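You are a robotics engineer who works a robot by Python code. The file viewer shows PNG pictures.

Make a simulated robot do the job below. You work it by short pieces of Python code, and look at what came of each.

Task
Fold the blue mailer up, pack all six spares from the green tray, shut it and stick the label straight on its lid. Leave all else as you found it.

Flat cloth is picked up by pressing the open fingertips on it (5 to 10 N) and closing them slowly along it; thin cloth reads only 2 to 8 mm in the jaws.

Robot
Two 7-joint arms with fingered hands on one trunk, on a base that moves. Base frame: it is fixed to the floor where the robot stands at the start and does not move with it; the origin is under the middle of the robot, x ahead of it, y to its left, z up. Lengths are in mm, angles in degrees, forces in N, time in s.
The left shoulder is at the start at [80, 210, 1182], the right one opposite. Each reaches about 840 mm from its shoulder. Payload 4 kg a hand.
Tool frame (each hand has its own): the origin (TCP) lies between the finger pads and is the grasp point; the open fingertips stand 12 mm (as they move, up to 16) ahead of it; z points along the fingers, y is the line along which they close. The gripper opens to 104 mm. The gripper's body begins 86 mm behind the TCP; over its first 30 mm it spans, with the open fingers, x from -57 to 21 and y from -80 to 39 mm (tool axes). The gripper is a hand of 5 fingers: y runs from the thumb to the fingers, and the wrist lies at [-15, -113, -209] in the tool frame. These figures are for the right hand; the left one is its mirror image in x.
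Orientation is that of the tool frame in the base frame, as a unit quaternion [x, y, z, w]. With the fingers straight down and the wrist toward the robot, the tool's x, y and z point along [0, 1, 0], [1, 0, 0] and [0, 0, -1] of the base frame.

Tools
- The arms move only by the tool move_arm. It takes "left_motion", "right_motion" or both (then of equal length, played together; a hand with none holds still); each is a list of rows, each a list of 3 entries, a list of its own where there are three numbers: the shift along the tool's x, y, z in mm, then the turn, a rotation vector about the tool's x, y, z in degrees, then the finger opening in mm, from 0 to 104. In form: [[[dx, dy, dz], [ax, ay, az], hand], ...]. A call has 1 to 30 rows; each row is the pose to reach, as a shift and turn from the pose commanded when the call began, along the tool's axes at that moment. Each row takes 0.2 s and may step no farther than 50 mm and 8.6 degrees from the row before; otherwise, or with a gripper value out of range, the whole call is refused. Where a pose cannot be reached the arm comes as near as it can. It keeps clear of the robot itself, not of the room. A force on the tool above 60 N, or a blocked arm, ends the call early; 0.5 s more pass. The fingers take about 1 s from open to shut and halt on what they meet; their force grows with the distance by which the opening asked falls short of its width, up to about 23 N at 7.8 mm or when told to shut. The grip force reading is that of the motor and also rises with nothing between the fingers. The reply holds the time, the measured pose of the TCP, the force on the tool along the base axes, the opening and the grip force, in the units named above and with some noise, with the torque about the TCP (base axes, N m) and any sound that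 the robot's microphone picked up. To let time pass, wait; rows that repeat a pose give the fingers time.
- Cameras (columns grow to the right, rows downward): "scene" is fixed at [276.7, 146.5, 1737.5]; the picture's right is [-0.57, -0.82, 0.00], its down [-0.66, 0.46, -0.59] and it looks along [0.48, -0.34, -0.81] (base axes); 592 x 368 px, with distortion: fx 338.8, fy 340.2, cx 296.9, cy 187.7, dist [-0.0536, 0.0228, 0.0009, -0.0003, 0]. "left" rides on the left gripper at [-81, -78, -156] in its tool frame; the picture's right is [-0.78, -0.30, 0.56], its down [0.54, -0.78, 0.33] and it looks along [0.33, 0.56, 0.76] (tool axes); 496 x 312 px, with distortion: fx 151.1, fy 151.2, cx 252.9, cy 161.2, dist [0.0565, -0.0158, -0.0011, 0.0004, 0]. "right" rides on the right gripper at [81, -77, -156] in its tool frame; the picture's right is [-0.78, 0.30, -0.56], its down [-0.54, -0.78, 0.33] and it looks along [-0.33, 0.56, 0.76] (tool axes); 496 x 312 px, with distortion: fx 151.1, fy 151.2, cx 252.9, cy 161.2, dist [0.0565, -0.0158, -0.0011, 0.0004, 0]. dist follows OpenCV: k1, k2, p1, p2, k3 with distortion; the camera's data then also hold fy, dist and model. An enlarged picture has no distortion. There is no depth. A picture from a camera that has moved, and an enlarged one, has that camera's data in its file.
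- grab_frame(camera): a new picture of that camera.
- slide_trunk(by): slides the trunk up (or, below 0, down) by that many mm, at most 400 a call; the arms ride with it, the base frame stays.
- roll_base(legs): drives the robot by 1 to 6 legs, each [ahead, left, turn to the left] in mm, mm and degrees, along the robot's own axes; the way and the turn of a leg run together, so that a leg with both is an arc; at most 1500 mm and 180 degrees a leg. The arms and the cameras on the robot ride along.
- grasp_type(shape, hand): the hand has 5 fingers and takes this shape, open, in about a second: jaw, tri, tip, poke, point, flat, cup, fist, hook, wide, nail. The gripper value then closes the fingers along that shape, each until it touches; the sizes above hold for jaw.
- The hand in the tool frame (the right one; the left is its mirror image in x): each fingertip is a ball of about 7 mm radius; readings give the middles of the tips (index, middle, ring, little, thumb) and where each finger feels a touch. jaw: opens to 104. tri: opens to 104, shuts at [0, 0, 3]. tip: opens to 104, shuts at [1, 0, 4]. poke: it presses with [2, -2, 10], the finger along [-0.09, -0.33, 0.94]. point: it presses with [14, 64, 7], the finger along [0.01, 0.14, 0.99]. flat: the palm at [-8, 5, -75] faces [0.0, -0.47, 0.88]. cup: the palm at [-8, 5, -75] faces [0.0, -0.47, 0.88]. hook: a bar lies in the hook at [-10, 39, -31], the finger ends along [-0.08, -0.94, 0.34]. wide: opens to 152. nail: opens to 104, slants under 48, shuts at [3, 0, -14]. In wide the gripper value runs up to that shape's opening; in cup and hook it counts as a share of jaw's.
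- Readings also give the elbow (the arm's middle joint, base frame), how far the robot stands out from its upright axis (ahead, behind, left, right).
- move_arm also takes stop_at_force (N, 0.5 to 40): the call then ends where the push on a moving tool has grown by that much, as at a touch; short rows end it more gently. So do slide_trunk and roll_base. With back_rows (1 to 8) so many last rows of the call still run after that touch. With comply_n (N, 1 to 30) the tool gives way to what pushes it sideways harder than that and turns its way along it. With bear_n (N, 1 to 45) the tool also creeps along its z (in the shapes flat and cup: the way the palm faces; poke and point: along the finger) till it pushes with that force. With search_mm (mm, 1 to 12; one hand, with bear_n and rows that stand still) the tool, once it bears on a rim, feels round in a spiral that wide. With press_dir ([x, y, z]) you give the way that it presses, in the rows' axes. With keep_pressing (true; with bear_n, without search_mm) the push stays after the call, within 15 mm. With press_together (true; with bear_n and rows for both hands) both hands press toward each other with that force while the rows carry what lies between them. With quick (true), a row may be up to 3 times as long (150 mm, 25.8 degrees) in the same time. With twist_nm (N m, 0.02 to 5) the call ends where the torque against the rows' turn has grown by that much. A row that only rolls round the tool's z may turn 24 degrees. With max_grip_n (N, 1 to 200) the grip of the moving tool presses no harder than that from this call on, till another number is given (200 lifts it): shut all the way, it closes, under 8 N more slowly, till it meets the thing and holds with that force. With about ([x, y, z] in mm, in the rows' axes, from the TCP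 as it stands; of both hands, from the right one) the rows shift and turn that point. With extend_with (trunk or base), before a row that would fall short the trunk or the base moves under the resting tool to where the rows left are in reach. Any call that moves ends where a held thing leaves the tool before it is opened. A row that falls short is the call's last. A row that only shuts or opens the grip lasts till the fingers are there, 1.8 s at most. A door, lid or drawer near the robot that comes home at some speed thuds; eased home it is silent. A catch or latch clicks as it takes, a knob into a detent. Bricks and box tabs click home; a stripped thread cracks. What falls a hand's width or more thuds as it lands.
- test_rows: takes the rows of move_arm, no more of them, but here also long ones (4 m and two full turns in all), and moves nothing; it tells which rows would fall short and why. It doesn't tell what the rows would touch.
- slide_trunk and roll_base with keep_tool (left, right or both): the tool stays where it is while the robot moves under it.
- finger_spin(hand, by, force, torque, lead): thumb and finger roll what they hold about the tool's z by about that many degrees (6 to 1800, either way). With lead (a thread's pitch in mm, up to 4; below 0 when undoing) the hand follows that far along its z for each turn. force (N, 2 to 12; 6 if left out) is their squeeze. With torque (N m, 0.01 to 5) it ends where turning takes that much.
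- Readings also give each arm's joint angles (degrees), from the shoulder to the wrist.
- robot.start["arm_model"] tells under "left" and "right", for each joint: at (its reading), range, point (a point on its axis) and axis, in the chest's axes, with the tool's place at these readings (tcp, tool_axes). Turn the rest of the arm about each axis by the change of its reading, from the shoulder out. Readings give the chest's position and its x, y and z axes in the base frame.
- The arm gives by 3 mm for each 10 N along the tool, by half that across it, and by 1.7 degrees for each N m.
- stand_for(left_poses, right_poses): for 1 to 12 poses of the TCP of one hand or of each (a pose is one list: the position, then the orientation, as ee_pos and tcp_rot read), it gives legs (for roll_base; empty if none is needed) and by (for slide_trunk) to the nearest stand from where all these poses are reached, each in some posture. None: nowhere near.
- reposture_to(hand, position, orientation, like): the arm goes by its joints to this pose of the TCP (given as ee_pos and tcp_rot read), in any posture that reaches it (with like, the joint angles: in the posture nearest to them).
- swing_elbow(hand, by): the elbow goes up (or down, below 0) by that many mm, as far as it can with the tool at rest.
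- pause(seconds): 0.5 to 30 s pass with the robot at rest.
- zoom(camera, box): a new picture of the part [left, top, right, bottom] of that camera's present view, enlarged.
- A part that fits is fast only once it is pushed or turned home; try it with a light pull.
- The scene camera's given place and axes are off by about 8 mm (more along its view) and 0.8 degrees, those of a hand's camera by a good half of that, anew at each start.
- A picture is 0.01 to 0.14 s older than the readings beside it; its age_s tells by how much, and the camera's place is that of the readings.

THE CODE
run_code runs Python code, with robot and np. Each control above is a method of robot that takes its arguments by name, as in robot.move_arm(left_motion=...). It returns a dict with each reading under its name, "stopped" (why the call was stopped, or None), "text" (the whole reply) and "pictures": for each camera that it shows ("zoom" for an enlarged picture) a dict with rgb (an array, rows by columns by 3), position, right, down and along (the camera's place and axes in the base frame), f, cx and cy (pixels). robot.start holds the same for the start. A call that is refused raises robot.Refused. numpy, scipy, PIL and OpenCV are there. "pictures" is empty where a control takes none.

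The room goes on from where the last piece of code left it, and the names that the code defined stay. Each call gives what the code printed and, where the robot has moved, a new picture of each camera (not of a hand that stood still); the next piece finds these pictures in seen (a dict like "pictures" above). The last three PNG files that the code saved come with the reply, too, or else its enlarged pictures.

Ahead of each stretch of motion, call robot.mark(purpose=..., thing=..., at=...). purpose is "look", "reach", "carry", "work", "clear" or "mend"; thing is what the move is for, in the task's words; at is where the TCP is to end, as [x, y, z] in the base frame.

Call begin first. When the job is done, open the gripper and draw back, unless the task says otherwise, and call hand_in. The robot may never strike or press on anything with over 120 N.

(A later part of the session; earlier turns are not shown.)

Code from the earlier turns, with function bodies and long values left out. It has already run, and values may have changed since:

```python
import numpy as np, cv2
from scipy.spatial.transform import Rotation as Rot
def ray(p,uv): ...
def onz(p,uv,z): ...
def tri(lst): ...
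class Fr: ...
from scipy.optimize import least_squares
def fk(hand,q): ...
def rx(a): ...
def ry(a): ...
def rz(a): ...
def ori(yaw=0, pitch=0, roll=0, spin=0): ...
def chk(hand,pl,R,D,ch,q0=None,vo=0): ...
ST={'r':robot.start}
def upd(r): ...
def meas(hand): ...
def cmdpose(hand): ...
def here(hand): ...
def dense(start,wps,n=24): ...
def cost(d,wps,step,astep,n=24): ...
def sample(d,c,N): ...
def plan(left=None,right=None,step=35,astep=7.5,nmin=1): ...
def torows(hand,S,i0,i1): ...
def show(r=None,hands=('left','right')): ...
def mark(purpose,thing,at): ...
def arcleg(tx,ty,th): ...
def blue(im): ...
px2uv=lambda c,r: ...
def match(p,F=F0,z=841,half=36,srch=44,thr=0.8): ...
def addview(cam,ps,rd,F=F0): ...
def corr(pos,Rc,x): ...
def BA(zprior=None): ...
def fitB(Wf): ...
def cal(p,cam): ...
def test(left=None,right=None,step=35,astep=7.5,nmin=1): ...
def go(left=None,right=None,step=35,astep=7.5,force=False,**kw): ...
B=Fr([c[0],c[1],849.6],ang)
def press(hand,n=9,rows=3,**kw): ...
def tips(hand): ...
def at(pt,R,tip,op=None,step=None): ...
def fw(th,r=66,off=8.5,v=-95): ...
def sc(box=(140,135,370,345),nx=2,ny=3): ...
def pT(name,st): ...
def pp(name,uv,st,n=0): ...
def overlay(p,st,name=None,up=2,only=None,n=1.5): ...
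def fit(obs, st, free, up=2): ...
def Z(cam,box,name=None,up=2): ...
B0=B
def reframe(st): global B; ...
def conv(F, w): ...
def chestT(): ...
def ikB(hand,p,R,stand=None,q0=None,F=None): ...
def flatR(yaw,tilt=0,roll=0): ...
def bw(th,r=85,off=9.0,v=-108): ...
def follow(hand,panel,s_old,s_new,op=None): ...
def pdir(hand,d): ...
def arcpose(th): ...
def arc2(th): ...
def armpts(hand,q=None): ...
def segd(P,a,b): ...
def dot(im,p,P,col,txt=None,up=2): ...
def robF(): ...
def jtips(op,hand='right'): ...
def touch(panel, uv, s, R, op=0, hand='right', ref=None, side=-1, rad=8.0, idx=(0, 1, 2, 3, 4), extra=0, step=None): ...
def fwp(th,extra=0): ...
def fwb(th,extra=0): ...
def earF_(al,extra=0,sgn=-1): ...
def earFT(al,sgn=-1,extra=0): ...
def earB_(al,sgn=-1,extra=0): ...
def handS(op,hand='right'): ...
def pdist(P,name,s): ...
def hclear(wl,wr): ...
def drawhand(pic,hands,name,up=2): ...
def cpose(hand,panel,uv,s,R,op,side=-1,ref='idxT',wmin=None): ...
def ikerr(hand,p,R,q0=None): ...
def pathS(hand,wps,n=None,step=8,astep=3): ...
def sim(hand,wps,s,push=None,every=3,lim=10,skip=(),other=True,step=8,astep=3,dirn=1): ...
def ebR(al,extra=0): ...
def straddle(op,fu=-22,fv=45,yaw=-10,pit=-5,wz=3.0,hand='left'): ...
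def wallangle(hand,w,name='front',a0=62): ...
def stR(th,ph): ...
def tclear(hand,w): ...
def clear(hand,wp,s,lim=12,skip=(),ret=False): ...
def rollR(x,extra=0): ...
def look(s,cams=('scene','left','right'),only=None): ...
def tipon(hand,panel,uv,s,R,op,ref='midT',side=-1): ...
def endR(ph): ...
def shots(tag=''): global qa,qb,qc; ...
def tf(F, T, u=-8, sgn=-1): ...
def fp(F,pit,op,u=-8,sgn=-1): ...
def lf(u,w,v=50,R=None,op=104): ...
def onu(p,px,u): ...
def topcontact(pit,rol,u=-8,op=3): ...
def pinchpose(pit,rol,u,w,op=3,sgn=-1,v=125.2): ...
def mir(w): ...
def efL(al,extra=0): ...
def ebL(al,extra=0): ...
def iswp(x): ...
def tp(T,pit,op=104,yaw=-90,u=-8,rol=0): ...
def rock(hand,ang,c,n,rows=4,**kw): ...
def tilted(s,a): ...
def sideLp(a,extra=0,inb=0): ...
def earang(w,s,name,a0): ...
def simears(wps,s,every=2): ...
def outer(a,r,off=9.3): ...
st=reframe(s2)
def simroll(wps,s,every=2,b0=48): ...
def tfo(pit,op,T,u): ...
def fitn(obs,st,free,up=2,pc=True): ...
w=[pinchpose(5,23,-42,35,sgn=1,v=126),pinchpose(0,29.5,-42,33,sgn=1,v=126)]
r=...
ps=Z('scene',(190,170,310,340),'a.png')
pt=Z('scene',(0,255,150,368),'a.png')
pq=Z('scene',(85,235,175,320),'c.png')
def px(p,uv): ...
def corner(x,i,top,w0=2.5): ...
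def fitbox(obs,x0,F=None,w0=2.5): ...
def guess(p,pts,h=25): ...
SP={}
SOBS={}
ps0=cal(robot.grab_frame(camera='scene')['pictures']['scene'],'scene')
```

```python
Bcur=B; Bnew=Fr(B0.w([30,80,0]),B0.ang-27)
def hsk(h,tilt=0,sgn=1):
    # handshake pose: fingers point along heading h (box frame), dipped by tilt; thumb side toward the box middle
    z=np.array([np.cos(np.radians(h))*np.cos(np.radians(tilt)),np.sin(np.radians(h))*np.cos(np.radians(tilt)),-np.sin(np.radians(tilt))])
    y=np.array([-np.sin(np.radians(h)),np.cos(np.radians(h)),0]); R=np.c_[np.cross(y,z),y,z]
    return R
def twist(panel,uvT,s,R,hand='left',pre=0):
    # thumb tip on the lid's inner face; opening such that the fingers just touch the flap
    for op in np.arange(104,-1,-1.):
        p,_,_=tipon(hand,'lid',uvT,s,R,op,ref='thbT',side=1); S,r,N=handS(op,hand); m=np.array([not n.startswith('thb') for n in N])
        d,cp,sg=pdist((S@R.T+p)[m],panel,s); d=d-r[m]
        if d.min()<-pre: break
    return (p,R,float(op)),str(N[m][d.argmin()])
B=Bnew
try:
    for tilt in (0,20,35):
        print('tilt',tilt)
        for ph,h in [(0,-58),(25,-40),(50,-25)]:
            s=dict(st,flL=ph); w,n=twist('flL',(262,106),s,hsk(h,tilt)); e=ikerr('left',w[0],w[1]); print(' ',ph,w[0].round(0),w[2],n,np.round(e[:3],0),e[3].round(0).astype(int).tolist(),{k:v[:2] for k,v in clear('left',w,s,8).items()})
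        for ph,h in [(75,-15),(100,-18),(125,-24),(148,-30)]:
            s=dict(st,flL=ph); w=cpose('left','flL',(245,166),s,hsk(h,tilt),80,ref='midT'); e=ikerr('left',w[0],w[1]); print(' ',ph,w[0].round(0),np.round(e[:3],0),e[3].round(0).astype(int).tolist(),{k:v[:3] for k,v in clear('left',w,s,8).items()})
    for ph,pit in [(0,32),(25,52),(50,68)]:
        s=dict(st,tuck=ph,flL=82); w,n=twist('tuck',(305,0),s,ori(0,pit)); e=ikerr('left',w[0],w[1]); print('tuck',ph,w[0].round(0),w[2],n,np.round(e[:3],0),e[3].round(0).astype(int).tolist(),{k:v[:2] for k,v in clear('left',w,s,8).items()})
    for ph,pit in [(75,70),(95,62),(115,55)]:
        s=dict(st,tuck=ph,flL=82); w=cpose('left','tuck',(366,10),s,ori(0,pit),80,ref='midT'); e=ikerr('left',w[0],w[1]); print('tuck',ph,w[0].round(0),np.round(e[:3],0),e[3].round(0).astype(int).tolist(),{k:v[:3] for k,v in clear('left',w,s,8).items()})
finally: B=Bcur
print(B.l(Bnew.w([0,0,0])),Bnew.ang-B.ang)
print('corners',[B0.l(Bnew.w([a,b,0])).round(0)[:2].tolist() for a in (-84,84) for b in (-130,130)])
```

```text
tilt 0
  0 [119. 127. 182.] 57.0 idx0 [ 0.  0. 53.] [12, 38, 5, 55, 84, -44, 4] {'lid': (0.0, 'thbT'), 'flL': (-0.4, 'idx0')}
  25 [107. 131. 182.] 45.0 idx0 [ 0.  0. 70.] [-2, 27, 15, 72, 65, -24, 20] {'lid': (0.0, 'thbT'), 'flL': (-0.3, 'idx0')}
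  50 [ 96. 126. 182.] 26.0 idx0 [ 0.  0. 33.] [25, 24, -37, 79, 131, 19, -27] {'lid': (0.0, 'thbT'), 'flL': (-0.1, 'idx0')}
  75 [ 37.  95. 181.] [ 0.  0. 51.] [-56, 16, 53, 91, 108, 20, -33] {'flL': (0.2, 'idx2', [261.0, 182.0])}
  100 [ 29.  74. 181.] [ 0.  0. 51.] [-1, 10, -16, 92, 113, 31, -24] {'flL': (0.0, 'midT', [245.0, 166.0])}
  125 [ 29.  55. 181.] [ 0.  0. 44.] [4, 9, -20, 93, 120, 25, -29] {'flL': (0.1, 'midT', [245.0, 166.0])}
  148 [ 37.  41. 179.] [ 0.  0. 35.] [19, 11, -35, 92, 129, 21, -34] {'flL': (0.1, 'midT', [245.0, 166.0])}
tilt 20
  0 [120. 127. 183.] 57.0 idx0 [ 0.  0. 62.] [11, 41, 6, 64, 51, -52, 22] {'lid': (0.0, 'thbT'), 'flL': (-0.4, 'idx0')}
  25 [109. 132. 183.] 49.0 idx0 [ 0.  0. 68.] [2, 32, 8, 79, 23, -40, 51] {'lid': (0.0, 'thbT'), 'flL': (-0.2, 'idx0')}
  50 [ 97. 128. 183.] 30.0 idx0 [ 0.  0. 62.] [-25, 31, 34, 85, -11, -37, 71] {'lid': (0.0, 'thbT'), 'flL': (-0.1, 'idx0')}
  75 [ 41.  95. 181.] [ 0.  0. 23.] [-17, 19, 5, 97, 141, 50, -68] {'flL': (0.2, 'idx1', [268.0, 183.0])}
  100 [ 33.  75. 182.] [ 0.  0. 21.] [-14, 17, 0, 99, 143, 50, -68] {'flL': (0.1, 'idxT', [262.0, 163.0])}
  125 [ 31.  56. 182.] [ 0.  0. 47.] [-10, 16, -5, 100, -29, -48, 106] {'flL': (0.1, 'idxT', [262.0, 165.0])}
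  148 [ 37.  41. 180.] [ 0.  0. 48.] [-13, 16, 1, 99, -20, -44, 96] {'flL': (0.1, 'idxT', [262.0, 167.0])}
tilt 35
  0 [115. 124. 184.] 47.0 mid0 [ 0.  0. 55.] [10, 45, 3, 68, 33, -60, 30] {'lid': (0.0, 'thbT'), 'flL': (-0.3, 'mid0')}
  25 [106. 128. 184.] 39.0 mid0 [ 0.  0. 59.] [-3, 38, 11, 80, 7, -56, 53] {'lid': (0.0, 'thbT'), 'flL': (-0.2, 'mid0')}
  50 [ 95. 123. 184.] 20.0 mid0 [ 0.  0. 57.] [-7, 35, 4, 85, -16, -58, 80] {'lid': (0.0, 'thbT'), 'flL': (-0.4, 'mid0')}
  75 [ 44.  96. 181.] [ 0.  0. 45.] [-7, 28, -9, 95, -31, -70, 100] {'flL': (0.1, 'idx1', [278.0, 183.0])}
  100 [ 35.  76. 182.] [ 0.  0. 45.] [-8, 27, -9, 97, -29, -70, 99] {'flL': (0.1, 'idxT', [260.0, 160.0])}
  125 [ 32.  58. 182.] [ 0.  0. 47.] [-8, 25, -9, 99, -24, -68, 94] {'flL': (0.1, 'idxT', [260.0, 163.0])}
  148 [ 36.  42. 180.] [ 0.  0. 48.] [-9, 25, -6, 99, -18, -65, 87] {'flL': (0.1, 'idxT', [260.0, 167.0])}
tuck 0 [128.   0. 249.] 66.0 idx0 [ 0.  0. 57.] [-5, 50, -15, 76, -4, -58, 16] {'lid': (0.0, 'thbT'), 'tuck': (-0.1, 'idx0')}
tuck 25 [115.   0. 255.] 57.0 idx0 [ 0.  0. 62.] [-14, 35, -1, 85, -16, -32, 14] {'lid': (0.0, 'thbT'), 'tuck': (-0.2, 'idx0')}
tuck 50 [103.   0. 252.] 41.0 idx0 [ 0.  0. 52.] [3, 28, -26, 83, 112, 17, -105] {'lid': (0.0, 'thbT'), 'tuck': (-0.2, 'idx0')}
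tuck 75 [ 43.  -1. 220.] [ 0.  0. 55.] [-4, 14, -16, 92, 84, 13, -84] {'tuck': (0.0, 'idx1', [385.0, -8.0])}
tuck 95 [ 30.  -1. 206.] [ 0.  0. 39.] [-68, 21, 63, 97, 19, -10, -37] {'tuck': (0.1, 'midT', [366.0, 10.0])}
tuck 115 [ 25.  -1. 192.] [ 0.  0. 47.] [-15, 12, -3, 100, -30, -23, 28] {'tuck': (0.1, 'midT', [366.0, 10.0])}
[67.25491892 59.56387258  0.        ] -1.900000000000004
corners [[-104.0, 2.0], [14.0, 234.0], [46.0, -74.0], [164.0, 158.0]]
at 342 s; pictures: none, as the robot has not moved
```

```python
def moved(hand,f,dw):
    p,R=meas(hand); p=B.l(p); R=B.R.T@R
    t=B.l(Bnew.w([0,0,0]))*f; M=rz((Bnew.ang-B.ang)*f)
    return (M@p+t+[0,0,dw],M@R,0)
PM={h:(B.l(meas(h)[0]),B.R.T@meas(h)[1]) for h in ('left','right')}
wl=[moved('left',0.03,8),moved('left',0.3,16),moved('left',0.75,16),moved('left',1,9)]; wr=[moved('right',0.03,8),moved('right',0.3,16),moved('right',0.75,16),moved('right',1,9)]
print(test(left=wl,right=wr,step=14))
mark('carry','blue mailer',wr[-1][0]); r=go(left=wl,right=wr,step=14)
print(wl[-1][0].round(1),wr[-1][0].round(1))
s=dict(st,u=67.25,v=59.56,yaw=-1.9)
ps=Z('scene',(150,130,300,340)); _=overlay(ps,s,'a.png')
```

```text
(False, '8 rows: left hand would fall short: row 5, 6, 7, 8 (row 5: joint 4 at its end (1 is at the shoulder); short by 10.0 mm and 0.0 degrees; no clear posture reaches the last pose from here; it does with the base 100.0 mm ahead and 0.0 to the left; it does with the tool turned by [15.0, -24.0, -10.0] degrees about the base axes; with extend_with the robot looks for a place from which the rows are in reach)')
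Traceback (most recent call last):
  File "code177", line 8, in <module>
    mark('carry','blue mailer',wr[-1][0]); r=go(left=wl,right=wr,step=14)
                                             ~~^^^^^^^^^^^^^^^^^^^^^^^^^^
  File "code15", line 12, in go
    if not ok and not force: raise RuntimeError(t)
                             ^^^^^^^^^^^^^^^^^^^^^
RuntimeError: 8 rows: left hand would fall short: row 5, 6, 7, 8 (row 5: joint 4 at its end (1 is at the shoulder); short by 10.0 mm and 0.0 degrees; no clear posture reaches the last pose from here; it does with the base 100.0 mm ahead and 0.0 to the left; it does with the tool turned by [15.0, -24.0, -10.0] degrees about the base axes; with extend_with the robot looks for a place from which the rows are in reach)
at 342 s; pictures: scene
```

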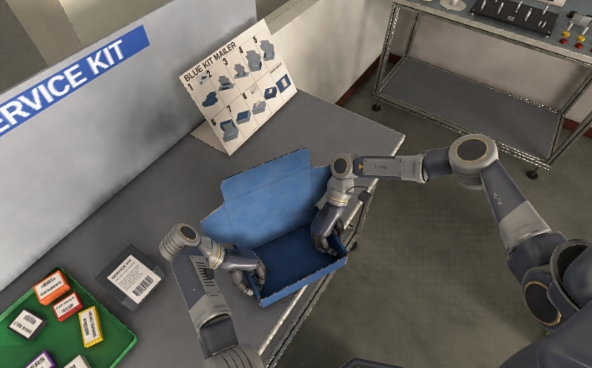

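```python
p0,R0_=PM['left']
wpM=[(p0+[-2,-1,9],ori(-90,0,-27),36,6),(np.array([-36,130,72.]),ori(-90,2,-16),52),(np.array([-20,160,118.]),ori(-80,14,-6),72)]
sim('left',wpM,st,every=2,lim=8)
print(test(left=wpM,step=25))
B=Bnew
try:
    tw0,_=twist('flL',(262,106),dict(st,flL=0),hsk(-58,35))
    pre=tipon('left','lid',(262,112),st,hsk(-60,35),100,ref='thbT',side=1); pre=(pre[0]+[-9,0,0],pre[1],100)
    wpN=[(np.array([45,215,165.]),Rot.from_rotvec(0.55*Rot.from_matrix(hsk(-60,35)@ori(-80,14,-6).T).as_rotvec()).as_matrix()@ori(-80,14,-6),96),(pre[0]+[-6,62,0],hsk(-64,35),104),pre]
    for w in wpN: print(w[0].round(0),np.round(ikerr('left',w[0],w[1])[:3],0),clear('left',w,st,15))
finally: B=Bcur
```

```text
0 [-35, 126, 25] 13  {'base': (3.1, 'rngT', [-11.0, 111.0]), 'efL': (3.9, 'idxT', [-102.0, 165.0]), 'ebL': (-5.7, 'pa30', [151.0, 170.0]), 'sideL': (-5.5, 'pa30', [43.0, 204.0]), 'spL': (-8.7, 'pa30', [42.0, 210.0]), 'inL': (-8.7, 'pa30', [42.0, 210.0]), 'flL': (7.6, 'cuf0', [254.0, 183.0]), 'table': (6.1, 'rngT')} 
2 [-36, 126, 37] 37  {'ebL': (4.5, 'lit0', [151.0, 173.0]), 'sideL': (4.7, 'pa30', [41.0, 204.0]), 'spL': (1.1, 'lit0', [38.0, 210.0]), 'inL': (1.1, 'lit0', [38.0, 210.0])} 
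4 [-36, 128, 53] 44  {} 
6 [-36, 130, 68] 50  {} 
8 [-33, 136, 81] 56  {} 
10 [-29, 144, 93] 61  {} 
12 [-24, 152, 106] 67  {} 
14 [-20, 160, 118] 72  {} 
(True, '7 rows: every row is in reach')
[ 45. 215. 165.] [ 0.  0. 29.] {'flL': (3.8, 'idxT', [264.0, 183.0], 1)}
[124. 204. 184.] [ 0.  0. 46.] {}
[130. 142. 184.] [ 0.  0. 56.] {'lid': (8.9, 'thbT', [261.0, 112.0], 1), 'flL': (9.6, 'thbT', [261.0, 117.0], 1)}
at 342 s; pictures: scene
```

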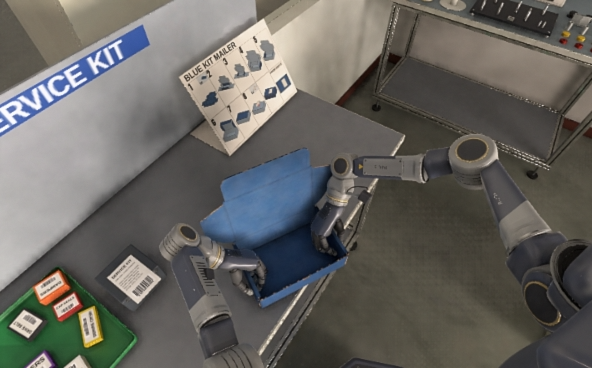

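```python
mark('clear','blue mailer left wall',wpM[-1][0]); r=go(left=wpM,step=28,max_grip_n=200)
def slerp(Ra,Rb,f): return Rot.from_rotvec(f*Rot.from_matrix(Rb@Ra.T).as_rotvec()).as_matrix()@Ra
wl=[conv(Bnew,(np.array([30,232,160.]),slerp(ori(-80,14,-6),hsk(-62,35),0.45),92)),conv(Bnew,(np.array([100,236,182.]),slerp(ori(-80,14,-6),hsk(-62,35),0.85),104))]
wr=[moved('right',0.08,3),moved('right',1,3)]
print(test(left=wl,right=wr,step=30))
mark('carry','blue mailer',wr[-1][0]); r=go(left=wl,right=wr,step=30)
print(wr[-1][0].round(1))
s=dict(st,u=67.25,v=59.56,yaw=-1.9)
ps=Z('scene',(150,130,300,340)); _=overlay(ps,s,'a.png'); o=look(s,('left','right'))
```

```text
t=343.9 stopped=None
 left: p=[-17.2, 157.1, 112.3] F=[-0.4, -0.4, -0.2] gap=70.7 grip=0.0 q=[33, 50, -32, 64, 78, -106, -68] elb=[-278.0, 290.0, 176.0]
 right: p=[-41.4, -121.2, 21.3] F=[1.6, 2.2, 32.5] gap=8.2 grip=14.3 q=[22, 82, -119, 52, -35, 73, 114] elb=[-131.0, -377.0, 347.0]
  | right_still pressing with: 34
  | right_touch: [[6.4, 3.8, 4.2], [-11.3, 3.5, 2.8], [-30.1, 8.0, 3.6], [-45.5, 16.5, -4.6], [1.7, -5.7, 2.7]]
  | left joints allow a turn about the tool's z of: [90.0, -130.0]
(True, '13 rows: every row is in reach')
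t=347.6 stopped=None
 left: p=[174.0, 292.4, 180.6] F=[-0.6, -1.2, 0.5] gap=94.6 grip=0.0 q=[34, 61, -19, 39, 74, -66, -9] elb=[-252.0, 310.0, 218.0]
 right: p=[23.0, -64.2, 22.9] F=[-8.3, -6.2, 21.4] gap=7.6 grip=14.0 q=[-3, 74, -114, 8, -30, 91, 109] elb=[-119.0, -248.0, 307.0]
  | right_touch: [[6.2, 5.2, 4.1], [-9.3, 3.3, 3.5], [-29.8, 4.2, 3.2], [-44.1, 14.1, -5.8], [2.2, -6.5, 2.2]]
  | left joints allow a turn about the tool's z of: [30.0, -80.0]
  | right joints allow a turn about the tool's z of: [50.0, 0.0]
[ 21.8 -60.2  24.3]
at 349 s; pictures: scene, right, left, a.png, l.png, r.png
```

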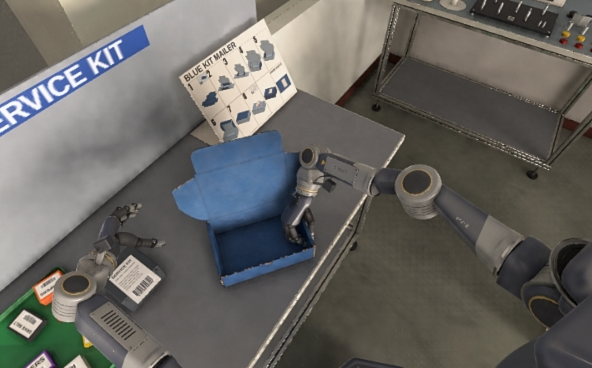

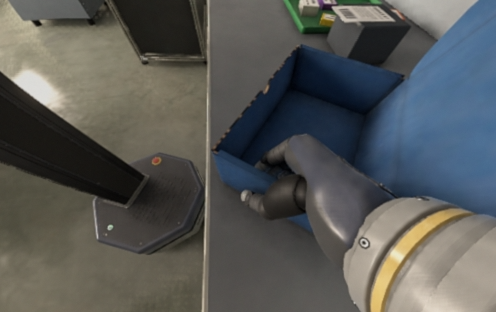

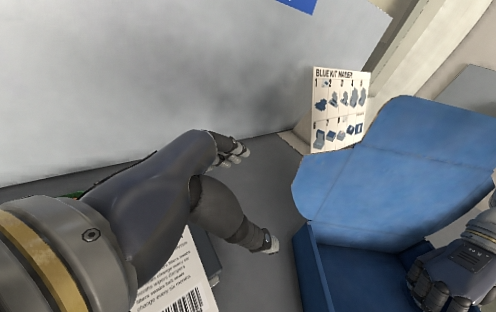

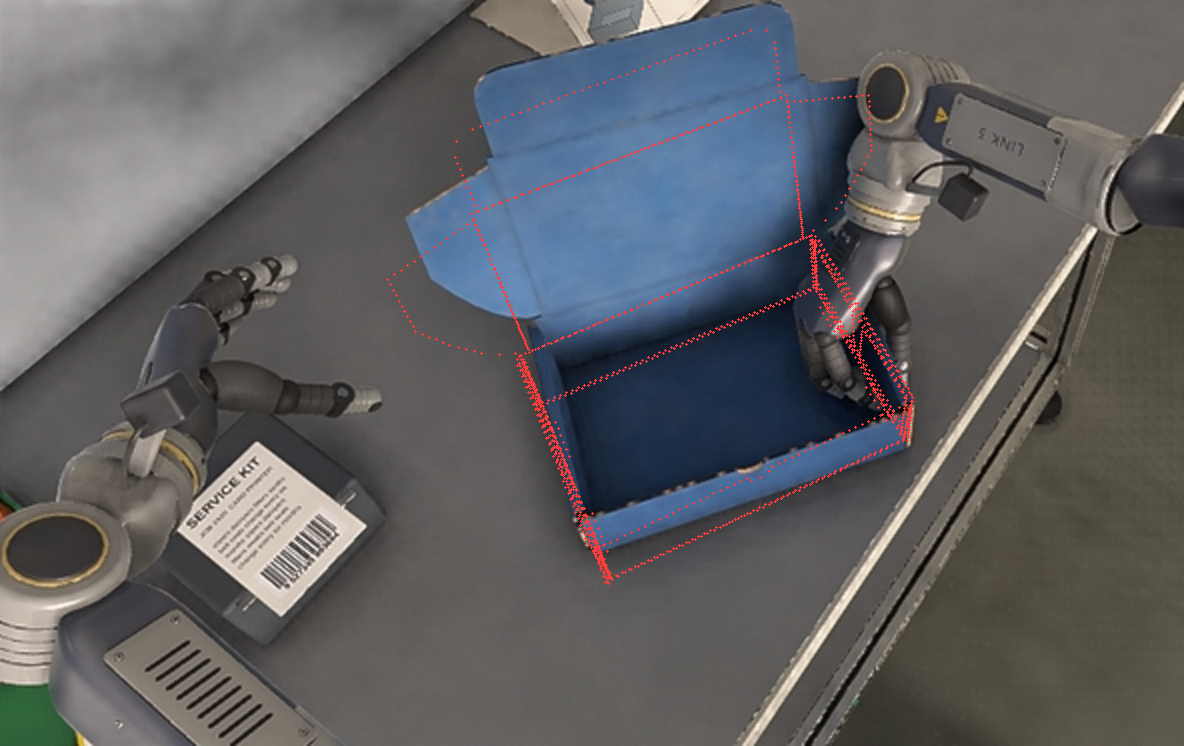

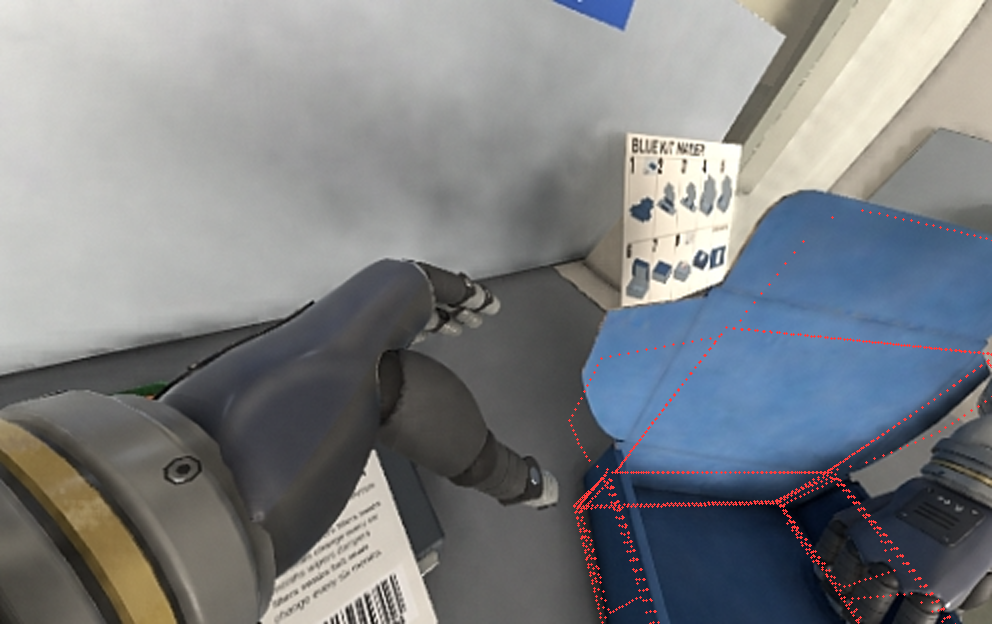

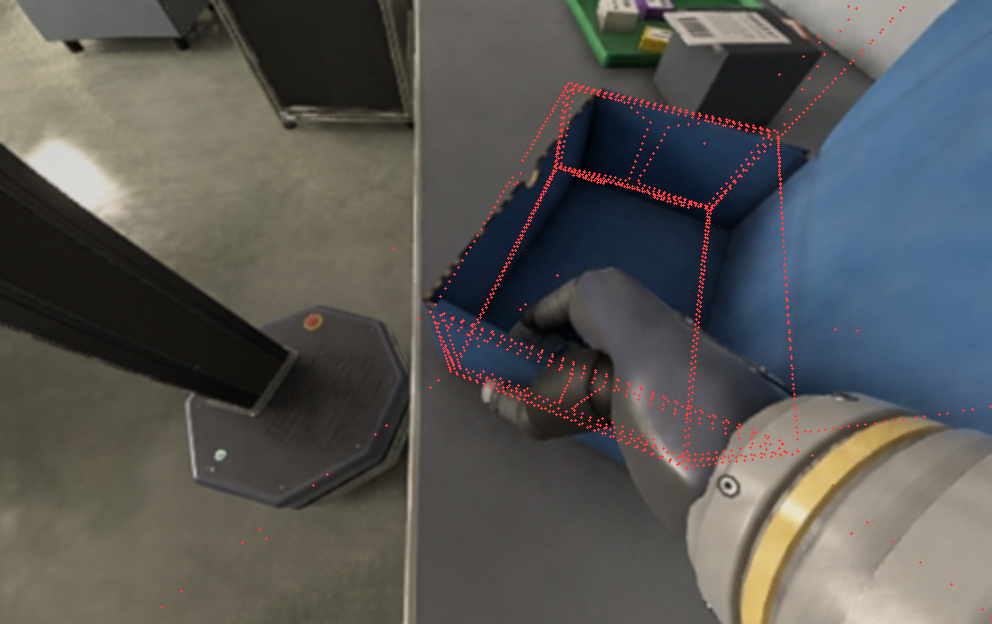

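```python
ps=Z('scene',(170,130,300,320),'a.png'); pl=Z('left',(270,90,496,312),'l.png'); pr=Z('right',(200,0,420,200),'r.png')
```

```text
at 352 s; pictures: a.png, l.png, r.png
```

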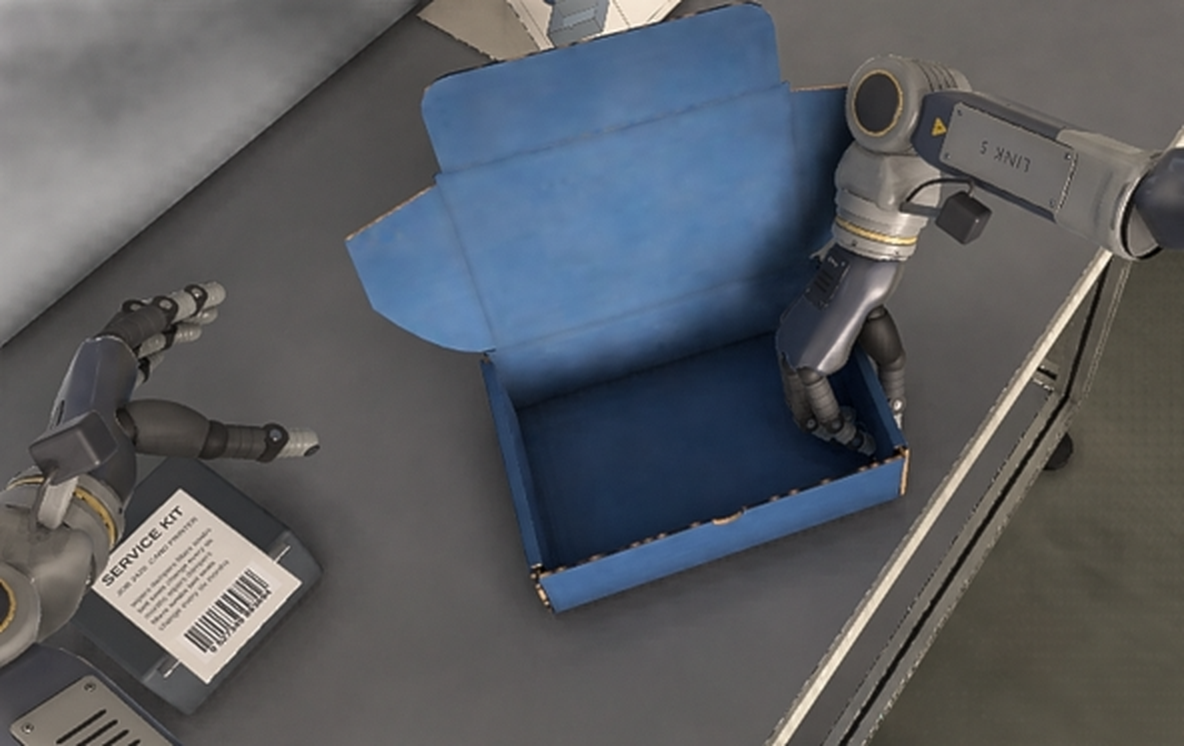

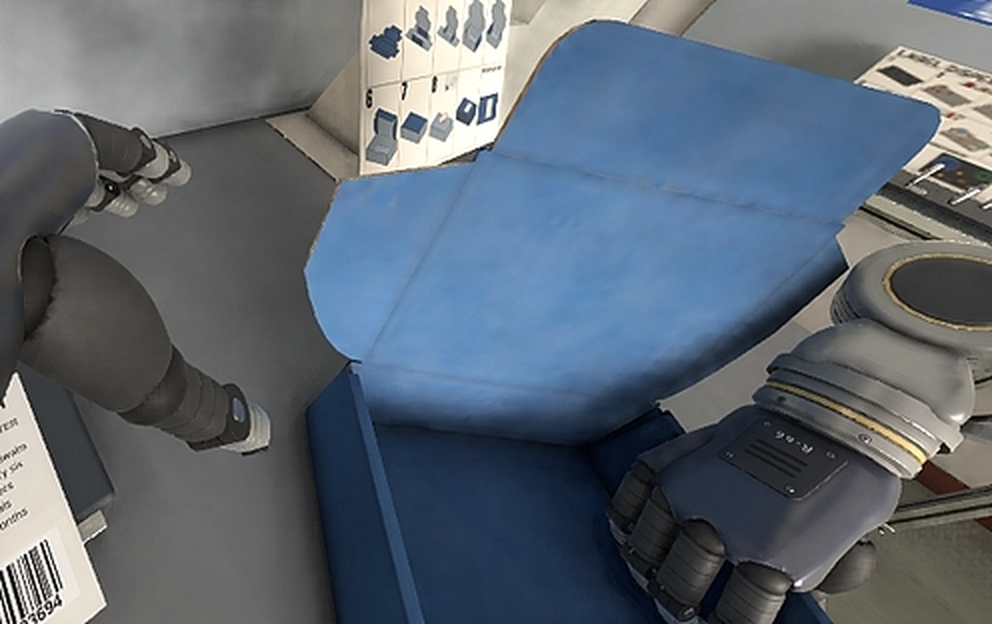

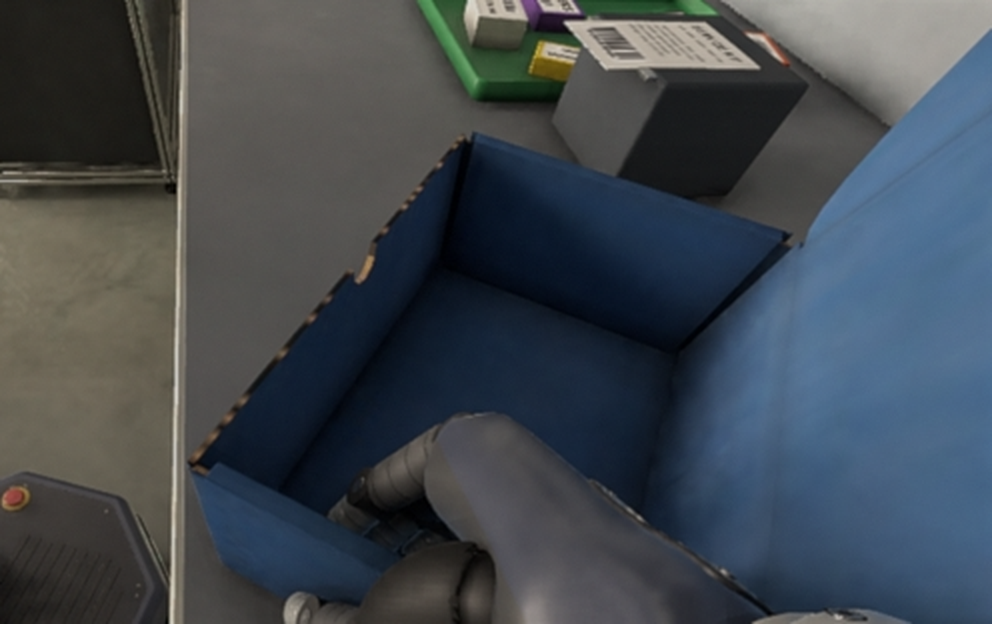

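```python
obs=[(ps,(556,612),'base',(-81.3,127),-1.5),(ps,(540,575),'front',(-156.4,125),0),(ps,(904,452),'front',(-156.4,-125),0),(ps,(902,495),'base',(-81.3,-128),-1.5),(ps,(437,175),'lid',(316,117),0),(ps,(788,83),'lid',(316,-117),0),(ps,(346,238),'flL',(286,183),0),(ps,(374,311),'flL',(226.5,183),0),(ps,(484,357),'back',(156.4,125),0),
(pl,(478,150),'lid',(316,117),0),(pl,(845,224),'lid',(316,-117),0),(pl,(338,181),'flL',(286,183),0),(pl,(305,272),'flL',(226.5,183),0),(pl,(306,411),'base',(82.7,130),-1.5),(pl,(657,403),'back',(156.4,-125),0),
(pr,(465,137),'front',(-156.4,125),0),(pr,(192,464),'front',(-156.4,-125),0),(pr,(222,565),'base',(-82.7,-130),-1.5),(pr,(802,243),'back',(156.4,125),0),(pr,(443,267),'base',(-80,121),1.5),(pr,(677,352),'base',(80,121),1.5)]
s3=fitn(obs,dict(st,u=80,v=60,yaw=-8),['u','v','yaw','roll','front','back','lid'])
for n,a,b in [('far right',(181,489),(759,68)),('far left',(92,583),(705,22)),('near left',(207,684),(565,23)),('near right',(301,585),(606,68))]:
    X=tri([(ps,px(ps,a)),(pr,px(pr,b))]); print(n,B0.l(X[0] if isinstance(X,tuple) else X).round(1),X[1:] if isinstance(X,tuple) else '')
X=tri([(ps,px(ps,(301,585))),(pl,px(pl,(106,604)))]); print(B0.l(X[0] if isinstance(X,tuple) else X).round(1))
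```

```text
{'u': 77.3, 'v': 50.8, 'yaw': -9.1, 'roll': -0.3, 'front': 86.8, 'back': 85.8, 'lid': -9.9} off [[0.4, 0.3, 1.8], [-0.1, 1.4, -0.5], [-0.3, -1.8, 1.3]] res [0.3 0.1 1.2 0.1 0.9 0.5 1.6 2.4 2.7 1.3 1.6 0.7 1.8 1.6 1.6 0.6 0.9 1.1
 1.1 4.  2.5]
far right [267.  315.5  74.3] (array([0., 0.]),)
far left [261.2 388.8  74.8] (array([1.9, 1.9]),)
near left [151.8 387.5  72.5] (array([1.1, 1.1]),)
near right [153.8 312.6  73.1] (array([1., 1.]),)
[154.5 311.7  69.9]
at 352 s; pictures: none, as the robot has not moved
```

```python
s3.pop('roll',0); st=reframe(s3); print(B0.l(B.w([0,0,0])).round(1),B.ang-B0.ang)
r=robot.grab_frame(camera='scene'); 
if 'left_ee_pos' in r and 'right_force' in r: upd(r); show(r)
print('corners',[B0.l(B.w([a,b,0])).round(0)[:2].tolist() for a in (-84,84) for b in (-130,130)])
def flapway(hand,sg,s0,tilt=35):
    pn='flL' if sg>0 else 'flR'; H=lambda h:(hsk(h,tilt) if sg>0 else np.diag([1,-1,1.])@hsk(h,tilt)@np.diag([-1,1,1.]))
    pre=tipon(hand,'lid',(256,sg*112),s0,H(-60),100,ref='thbT',side=1); pre=(pre[0]+[-9,0,0],pre[1],100)
    A=[(pre[0]+[-4,sg*55,0],H(-64),104),pre]
    T=[twist(pn,(256,sg*106),dict(s0,**{pn:ph}),H(h),hand,pre=1)[0] for ph,h in [(0,-57),(22,-42),(46,-28)]]
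    P=[cpose(hand,pn,(a,sg*v),dict(s0,**{pn:ph}),H(h),op,ref='midT') for ph,h,op,a,v in [(66,-20,46,242,146),(88,-18,66,236,160),(110,-22,76,232,164),(130,-27,80,230,165),(149,-32,80,230,165)]]
    return A,T,P
A,T,P=flapway('left',1,st)
s_=sim('left',A+T+P,dict(st,flL=0),push=('flL','flL'),every=3,lim=6)
print(test(left=A+T+P,step=14,astep=6))
```

```text
[35.4 67.8  0. ] -34.199999999999996
corners [[-107.0, 7.0], [39.0, 223.0], [32.0, -87.0], [178.0, 128.0]]
0 [64, 249, 180] 104 0 {} 
3 [83, 236, 179] 104 0 {} 
6 [103, 222, 178] 104 0 {} 
9 [122, 209, 177] 104 0 {} 
12 [139, 194, 176] 104 0 {} 
15 [140, 170, 176] 102 0 {} 
18 [142, 146, 176] 100 0 {} 
21 [130, 127, 177] 54 4 {'lid': (0.0, 'thbT', [256.0, 106.0]), 'flL': (-0.1, 'mid0', [286.0, 183.0])} 
24 [124, 128, 177] 47 17 {'lid': (-0.1, 'thbT', [256.0, 106.0]), 'flL': (-0.0, 'mid0', [286.0, 183.0])} 
27 [118, 129, 177] 40 30 {'lid': (-0.1, 'thbT', [256.0, 106.0]), 'flL': (-0.0, 'idx0', [288.0, 177.0])} 
30 [113, 128, 177] 33 44 {'lid': (-0.1, 'thbT', [256.0, 106.0]), 'flL': (-0.1, 'idx0', [287.0, 179.0])} 
33 [107, 144, 174] 38 89 {'lid': (3.8, 'thbT', [252.0, 117.0]), 'flL': (-9.9, 'thb2', [259.0, 149.0])} 
36 [99, 158, 171] 47 97 {'flL': (3.9, 'thbT', [247.0, 135.0])} 
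39 [86, 139, 172] 53 125 {'flL': (-0.2, 'thbT', [245.0, 150.0])} 
42 [73, 119, 173] 58 136 {'flL': (0.0, 'thbT', [243.0, 173.0])} 
45 [60, 99, 175] 64 138 {} 
48 [48, 79, 174] 72 138 {} 
51 [42, 57, 171] 79 138 {} 
53 [46, 42, 168] 80 149 {'flL': (0.1, 'idxT', [246.0, 167.0])} 
(True, '31 rows: every row is in reach')
at 355 s; pictures: scene
```

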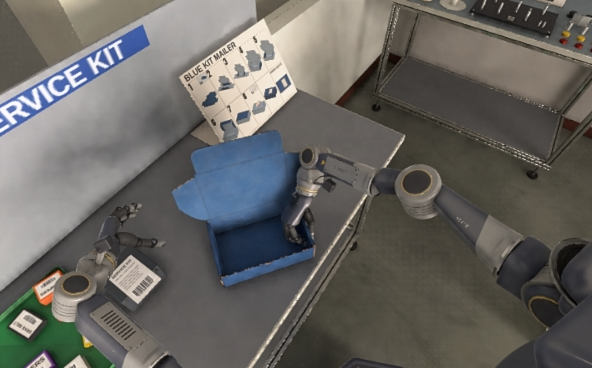

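```python
def cposeF(hand,panel,uv,s,R,op,ref='midT',side=-1):
    S,r,N=handS(op,hand); Rp,_=pT(panel,s); n=Rp[:,2]*side; Q=S@R.T; i=list(N).index(ref); m=np.array([k[:3] in('idx','mid','rng','lit') for k in N])
    p=pp(panel,uv,s,1.5*side)+n*r[i]-Q[i]+n*25
    for k in range(200):
        d=(pdist((Q+p)[m],panel,s)[0]-r[m]).min()
        if d<0.2: break
        p=p-n*max(d*0.9,0.2)
    return (p,R,op)
def flapway(hand,sg,s0,tilt=35):
    pn='flL' if sg>0 else 'flR'; H=lambda h:(hsk(h,tilt) if sg>0 else np.diag([1,-1,1.])@hsk(h,tilt)@np.diag([-1,1,1.]))
    pre=tipon(hand,'lid',(256,sg*112),s0,H(-60),100,ref='thbT',side=1); pre=(pre[0]+[-9,0,0],pre[1],100)
    A=[(pre[0]+[-4,sg*55,0],H(-64),104),pre]
    T=[twist(pn,(256,sg*106),dict(s0,**{pn:ph}),H(h),hand,pre=1)[0] for ph,h in [(0,-57),(22,-42),(46,-28)]]
    P=[cposeF(hand,pn,(a,sg*v),dict(s0,**{pn:ph}),H(h),op) for ph,h,op,a,v in [(68,-20,42,238,142),(90,-18,62,232,156),(110,-22,76,228,163),(130,-27,80,226,165),(149,-32,80,226,165)]]
    return A,T,P
A,T,P=flapway('left',1,st)
s_=sim('left',A+T+P,dict(st,flL=0),push=('flL','flL'),every=2,lim=6)
print(test(left=A+T+P,step=14,astep=6))
```

```text
0 [64, 249, 180] 104 0 {} 
2 [77, 240, 180] 104 0 {} 
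4 [90, 231, 179] 104 0 {} 
6 [103, 222, 178] 104 0 {} 
8 [116, 213, 178] 104 0 {} 
10 [129, 204, 177] 104 0 {} 
12 [139, 193, 176] 104 0 {} 
14 [140, 178, 176] 103 0 {} 
16 [141, 162, 176] 101 0 {} 
18 [142, 146, 176] 100 0 {} 
20 [135, 133, 177] 71 0 {'lid': (3.1, 'thbT', [255.0, 108.0])} 
22 [128, 127, 177] 51 9 {'lid': (-0.0, 'thbT', [256.0, 106.0]), 'flL': (-0.1, 'mid0', [286.0, 183.0])} 
24 [124, 128, 177] 47 17 {'lid': (-0.1, 'thbT', [256.0, 106.0]), 'flL': (-0.3, 'mid0', [286.0, 183.0])} 
26 [120, 129, 177] 42 24 {'lid': (-0.0, 'thbT', [256.0, 106.0]), 'flL': (-0.2, 'idx0', [288.0, 177.0])} 
28 [116, 128, 177] 37 36 {'lid': (-0.2, 'thbT', [256.0, 106.0]), 'flL': (0.1, 'idx0', [288.0, 178.0])} 
30 [112, 128, 177] 33 45 {'lid': (-0.1, 'thbT', [256.0, 106.0]), 'flL': (0.0, 'idx0', [286.0, 183.0])} 
32 [102, 124, 175] 35 58 {'flL': (-0.1, 'idx0', [286.0, 183.0])} 
34 [88, 117, 172] 40 67 {'flL': (0.1, 'idx0', [280.0, 183.0])} 
36 [75, 108, 171] 49 74 {'flL': (0.2, 'idx0', [274.0, 183.0])} 
38 [64, 97, 171] 58 84 {'flL': (-0.2, 'idxT', [249.0, 147.0])} 
40 [54, 85, 170] 67 98 {'flL': (0.1, 'idxT', [247.0, 153.0])} 
42 [44, 72, 169] 76 109 {'flL': (-0.2, 'idxT', [244.0, 159.0])} 
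44 [41, 57, 167] 79 127 {'flL': (0.1, 'idxT', [242.0, 163.0])} 
46 [45, 42, 164] 80 149 {'flL': (0.3, 'idxT', [242.0, 167.0])} 
(True, '27 rows: every row is in reach')
at 357 s; pictures: scene
```

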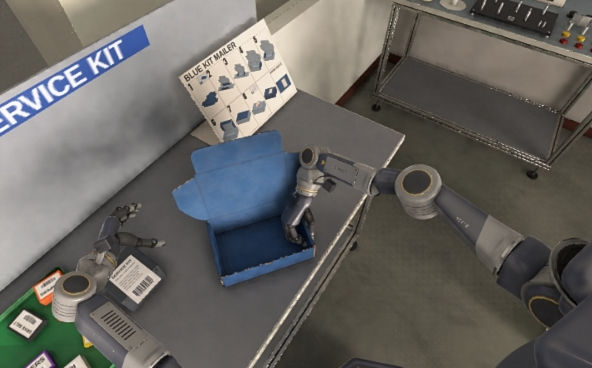

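```python
mark('reach','blue mailer left lid flap',A[-1][0]); r=go(left=A,step=32,astep=7,quiet=True)
mark('work','blue mailer left lid flap',P[0][0]); r=go(left=T+P[:1],step=12,astep=5)
s=dict(st,flL=68)
ps=Z('scene',(170,130,300,320)); _=overlay(ps,s,'a.png'); o=look(s,('left',)); print(tips('left'))
```

```text
t=361.5 stopped=None
 left: p=[84.3, 116.8, 174.5] F=[0.2, 1.5, 4.4] gap=40.7 grip=0.1 q=[12, 38, -27, 82, -10, -59, 95] elb=[-387.0, 97.0, 133.0]
 right: p=[-35.3, -122.1, 22.9] F=[-4.7, -5.5, 20.6] gap=7.6 grip=14.0 q=[-3, 74, -114, 8, -30, 91, 109] elb=[-148.0, -328.0, 309.0]
  | left_touch: [[-6.5, 28.9, -58.4], -, -, -, -]
  | right_touch: [[6.1, 4.7, 3.6], [-9.9, 2.9, 3.5], [-30.0, 4.6, 2.5], [-44.6, 13.7, -6.2], [2.5, -5.4, 1.9]]
  | left joints allow a turn about the tool's z of: [290.0, -140.0]
[[ 99.6 139.9 179.1]
 [ 90.2 142.6 163.6]
 [ 77.9 145.3 151.9]
 [ 64.5 160.1 146.8]
 [ 76.7  92.  172.9]]
at 361 s; pictures: scene, left, a.png, l.png
```

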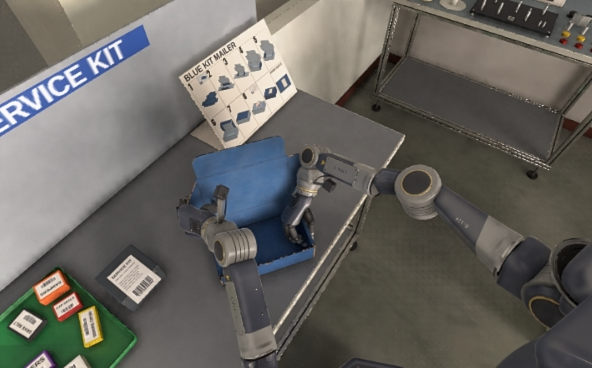

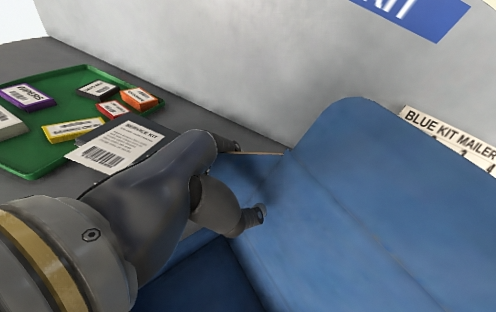

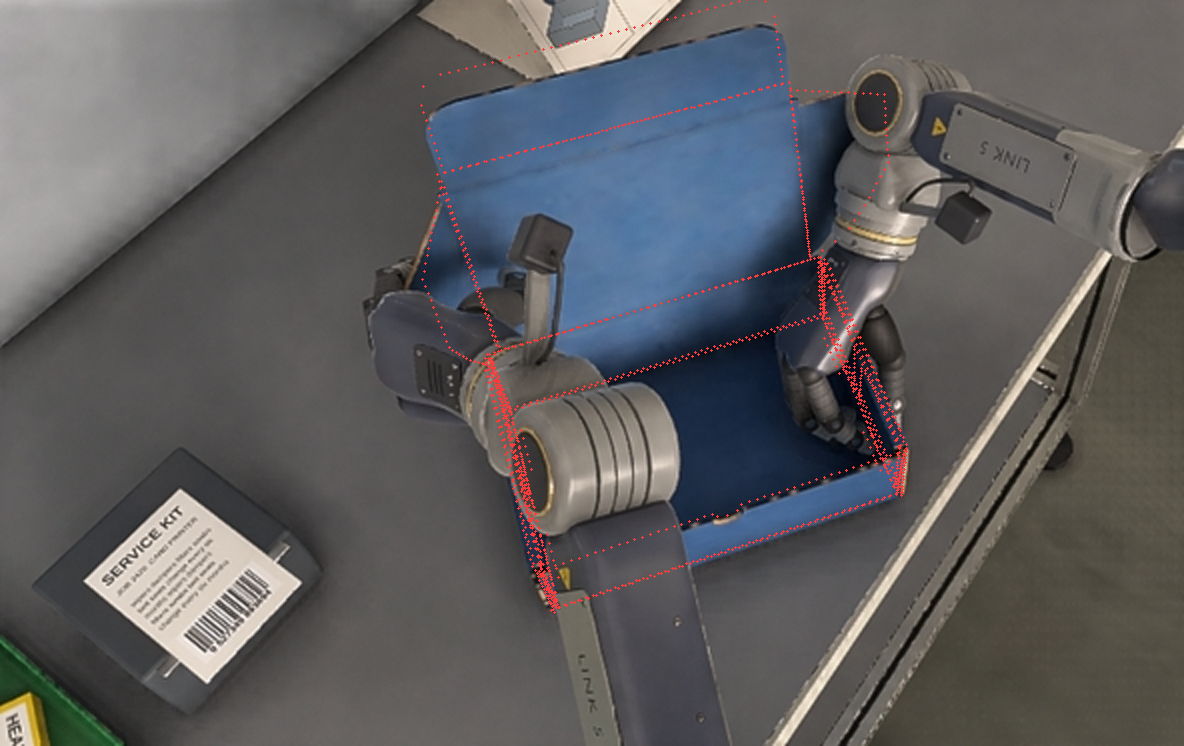

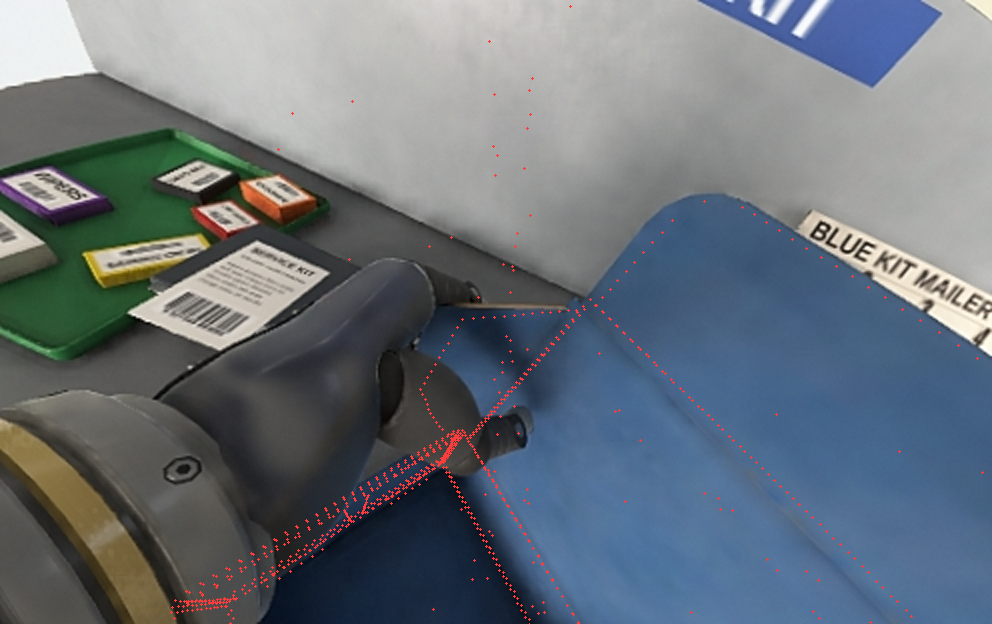

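```python
pt2=Z('left',(0,55,175,185),'b.png')
A,T,P=flapway('left',1,dict(st,lid=-9))
mark('work','blue mailer left lid flap',P[-1][0]); r=go(left=P[1:],step=13,astep=5,hold=1)
s=dict(st,flL=147)
ps=Z('scene',(170,130,300,320)); _=overlay(ps,s,'a.png'); pl=Z('left',(120,60,380,260)); _=overlay(pl,s,'l.png'); print(tips('left'))
```

```text
t=364.0 stopped=None
 left: p=[43.2, 41.4, 160.4] F=[-1.4, 1.9, 0.0] gap=79.3 grip=0.1 q=[14, 29, -31, 94, -4, -58, 87] elb=[-422.0, 83.0, 112.0]
 right: p=[-35.1, -121.8, 22.9] F=[-5.8, -6.0, 20.5] gap=7.5 grip=13.9 q=[-3, 74, -114, 8, -30, 91, 109] elb=[-150.0, -328.0, 309.0]
  | left_touch: [[-9.5, 50.1, 11.4], -, -, -, -]
  | right_touch: [[6.6, 4.6, 4.3], [-9.7, 2.5, 3.0], [-30.6, 5.6, 2.7], [-44.0, 14.2, -6.0], [1.6, -5.1, 1.5]]
  | left joints allow a turn about the tool's z of: [250.0, -160.0]
[[ 72.9  75.5 163.1]
 [ 64.6  83.4 149.5]
 [ 54.4  90.4 137.7]
 [ 37.3  97.2 132.6]
 [ 20.1  -0.8 158.7]]
at 364 s; pictures: scene, left, b.png, a.png, l.png
```

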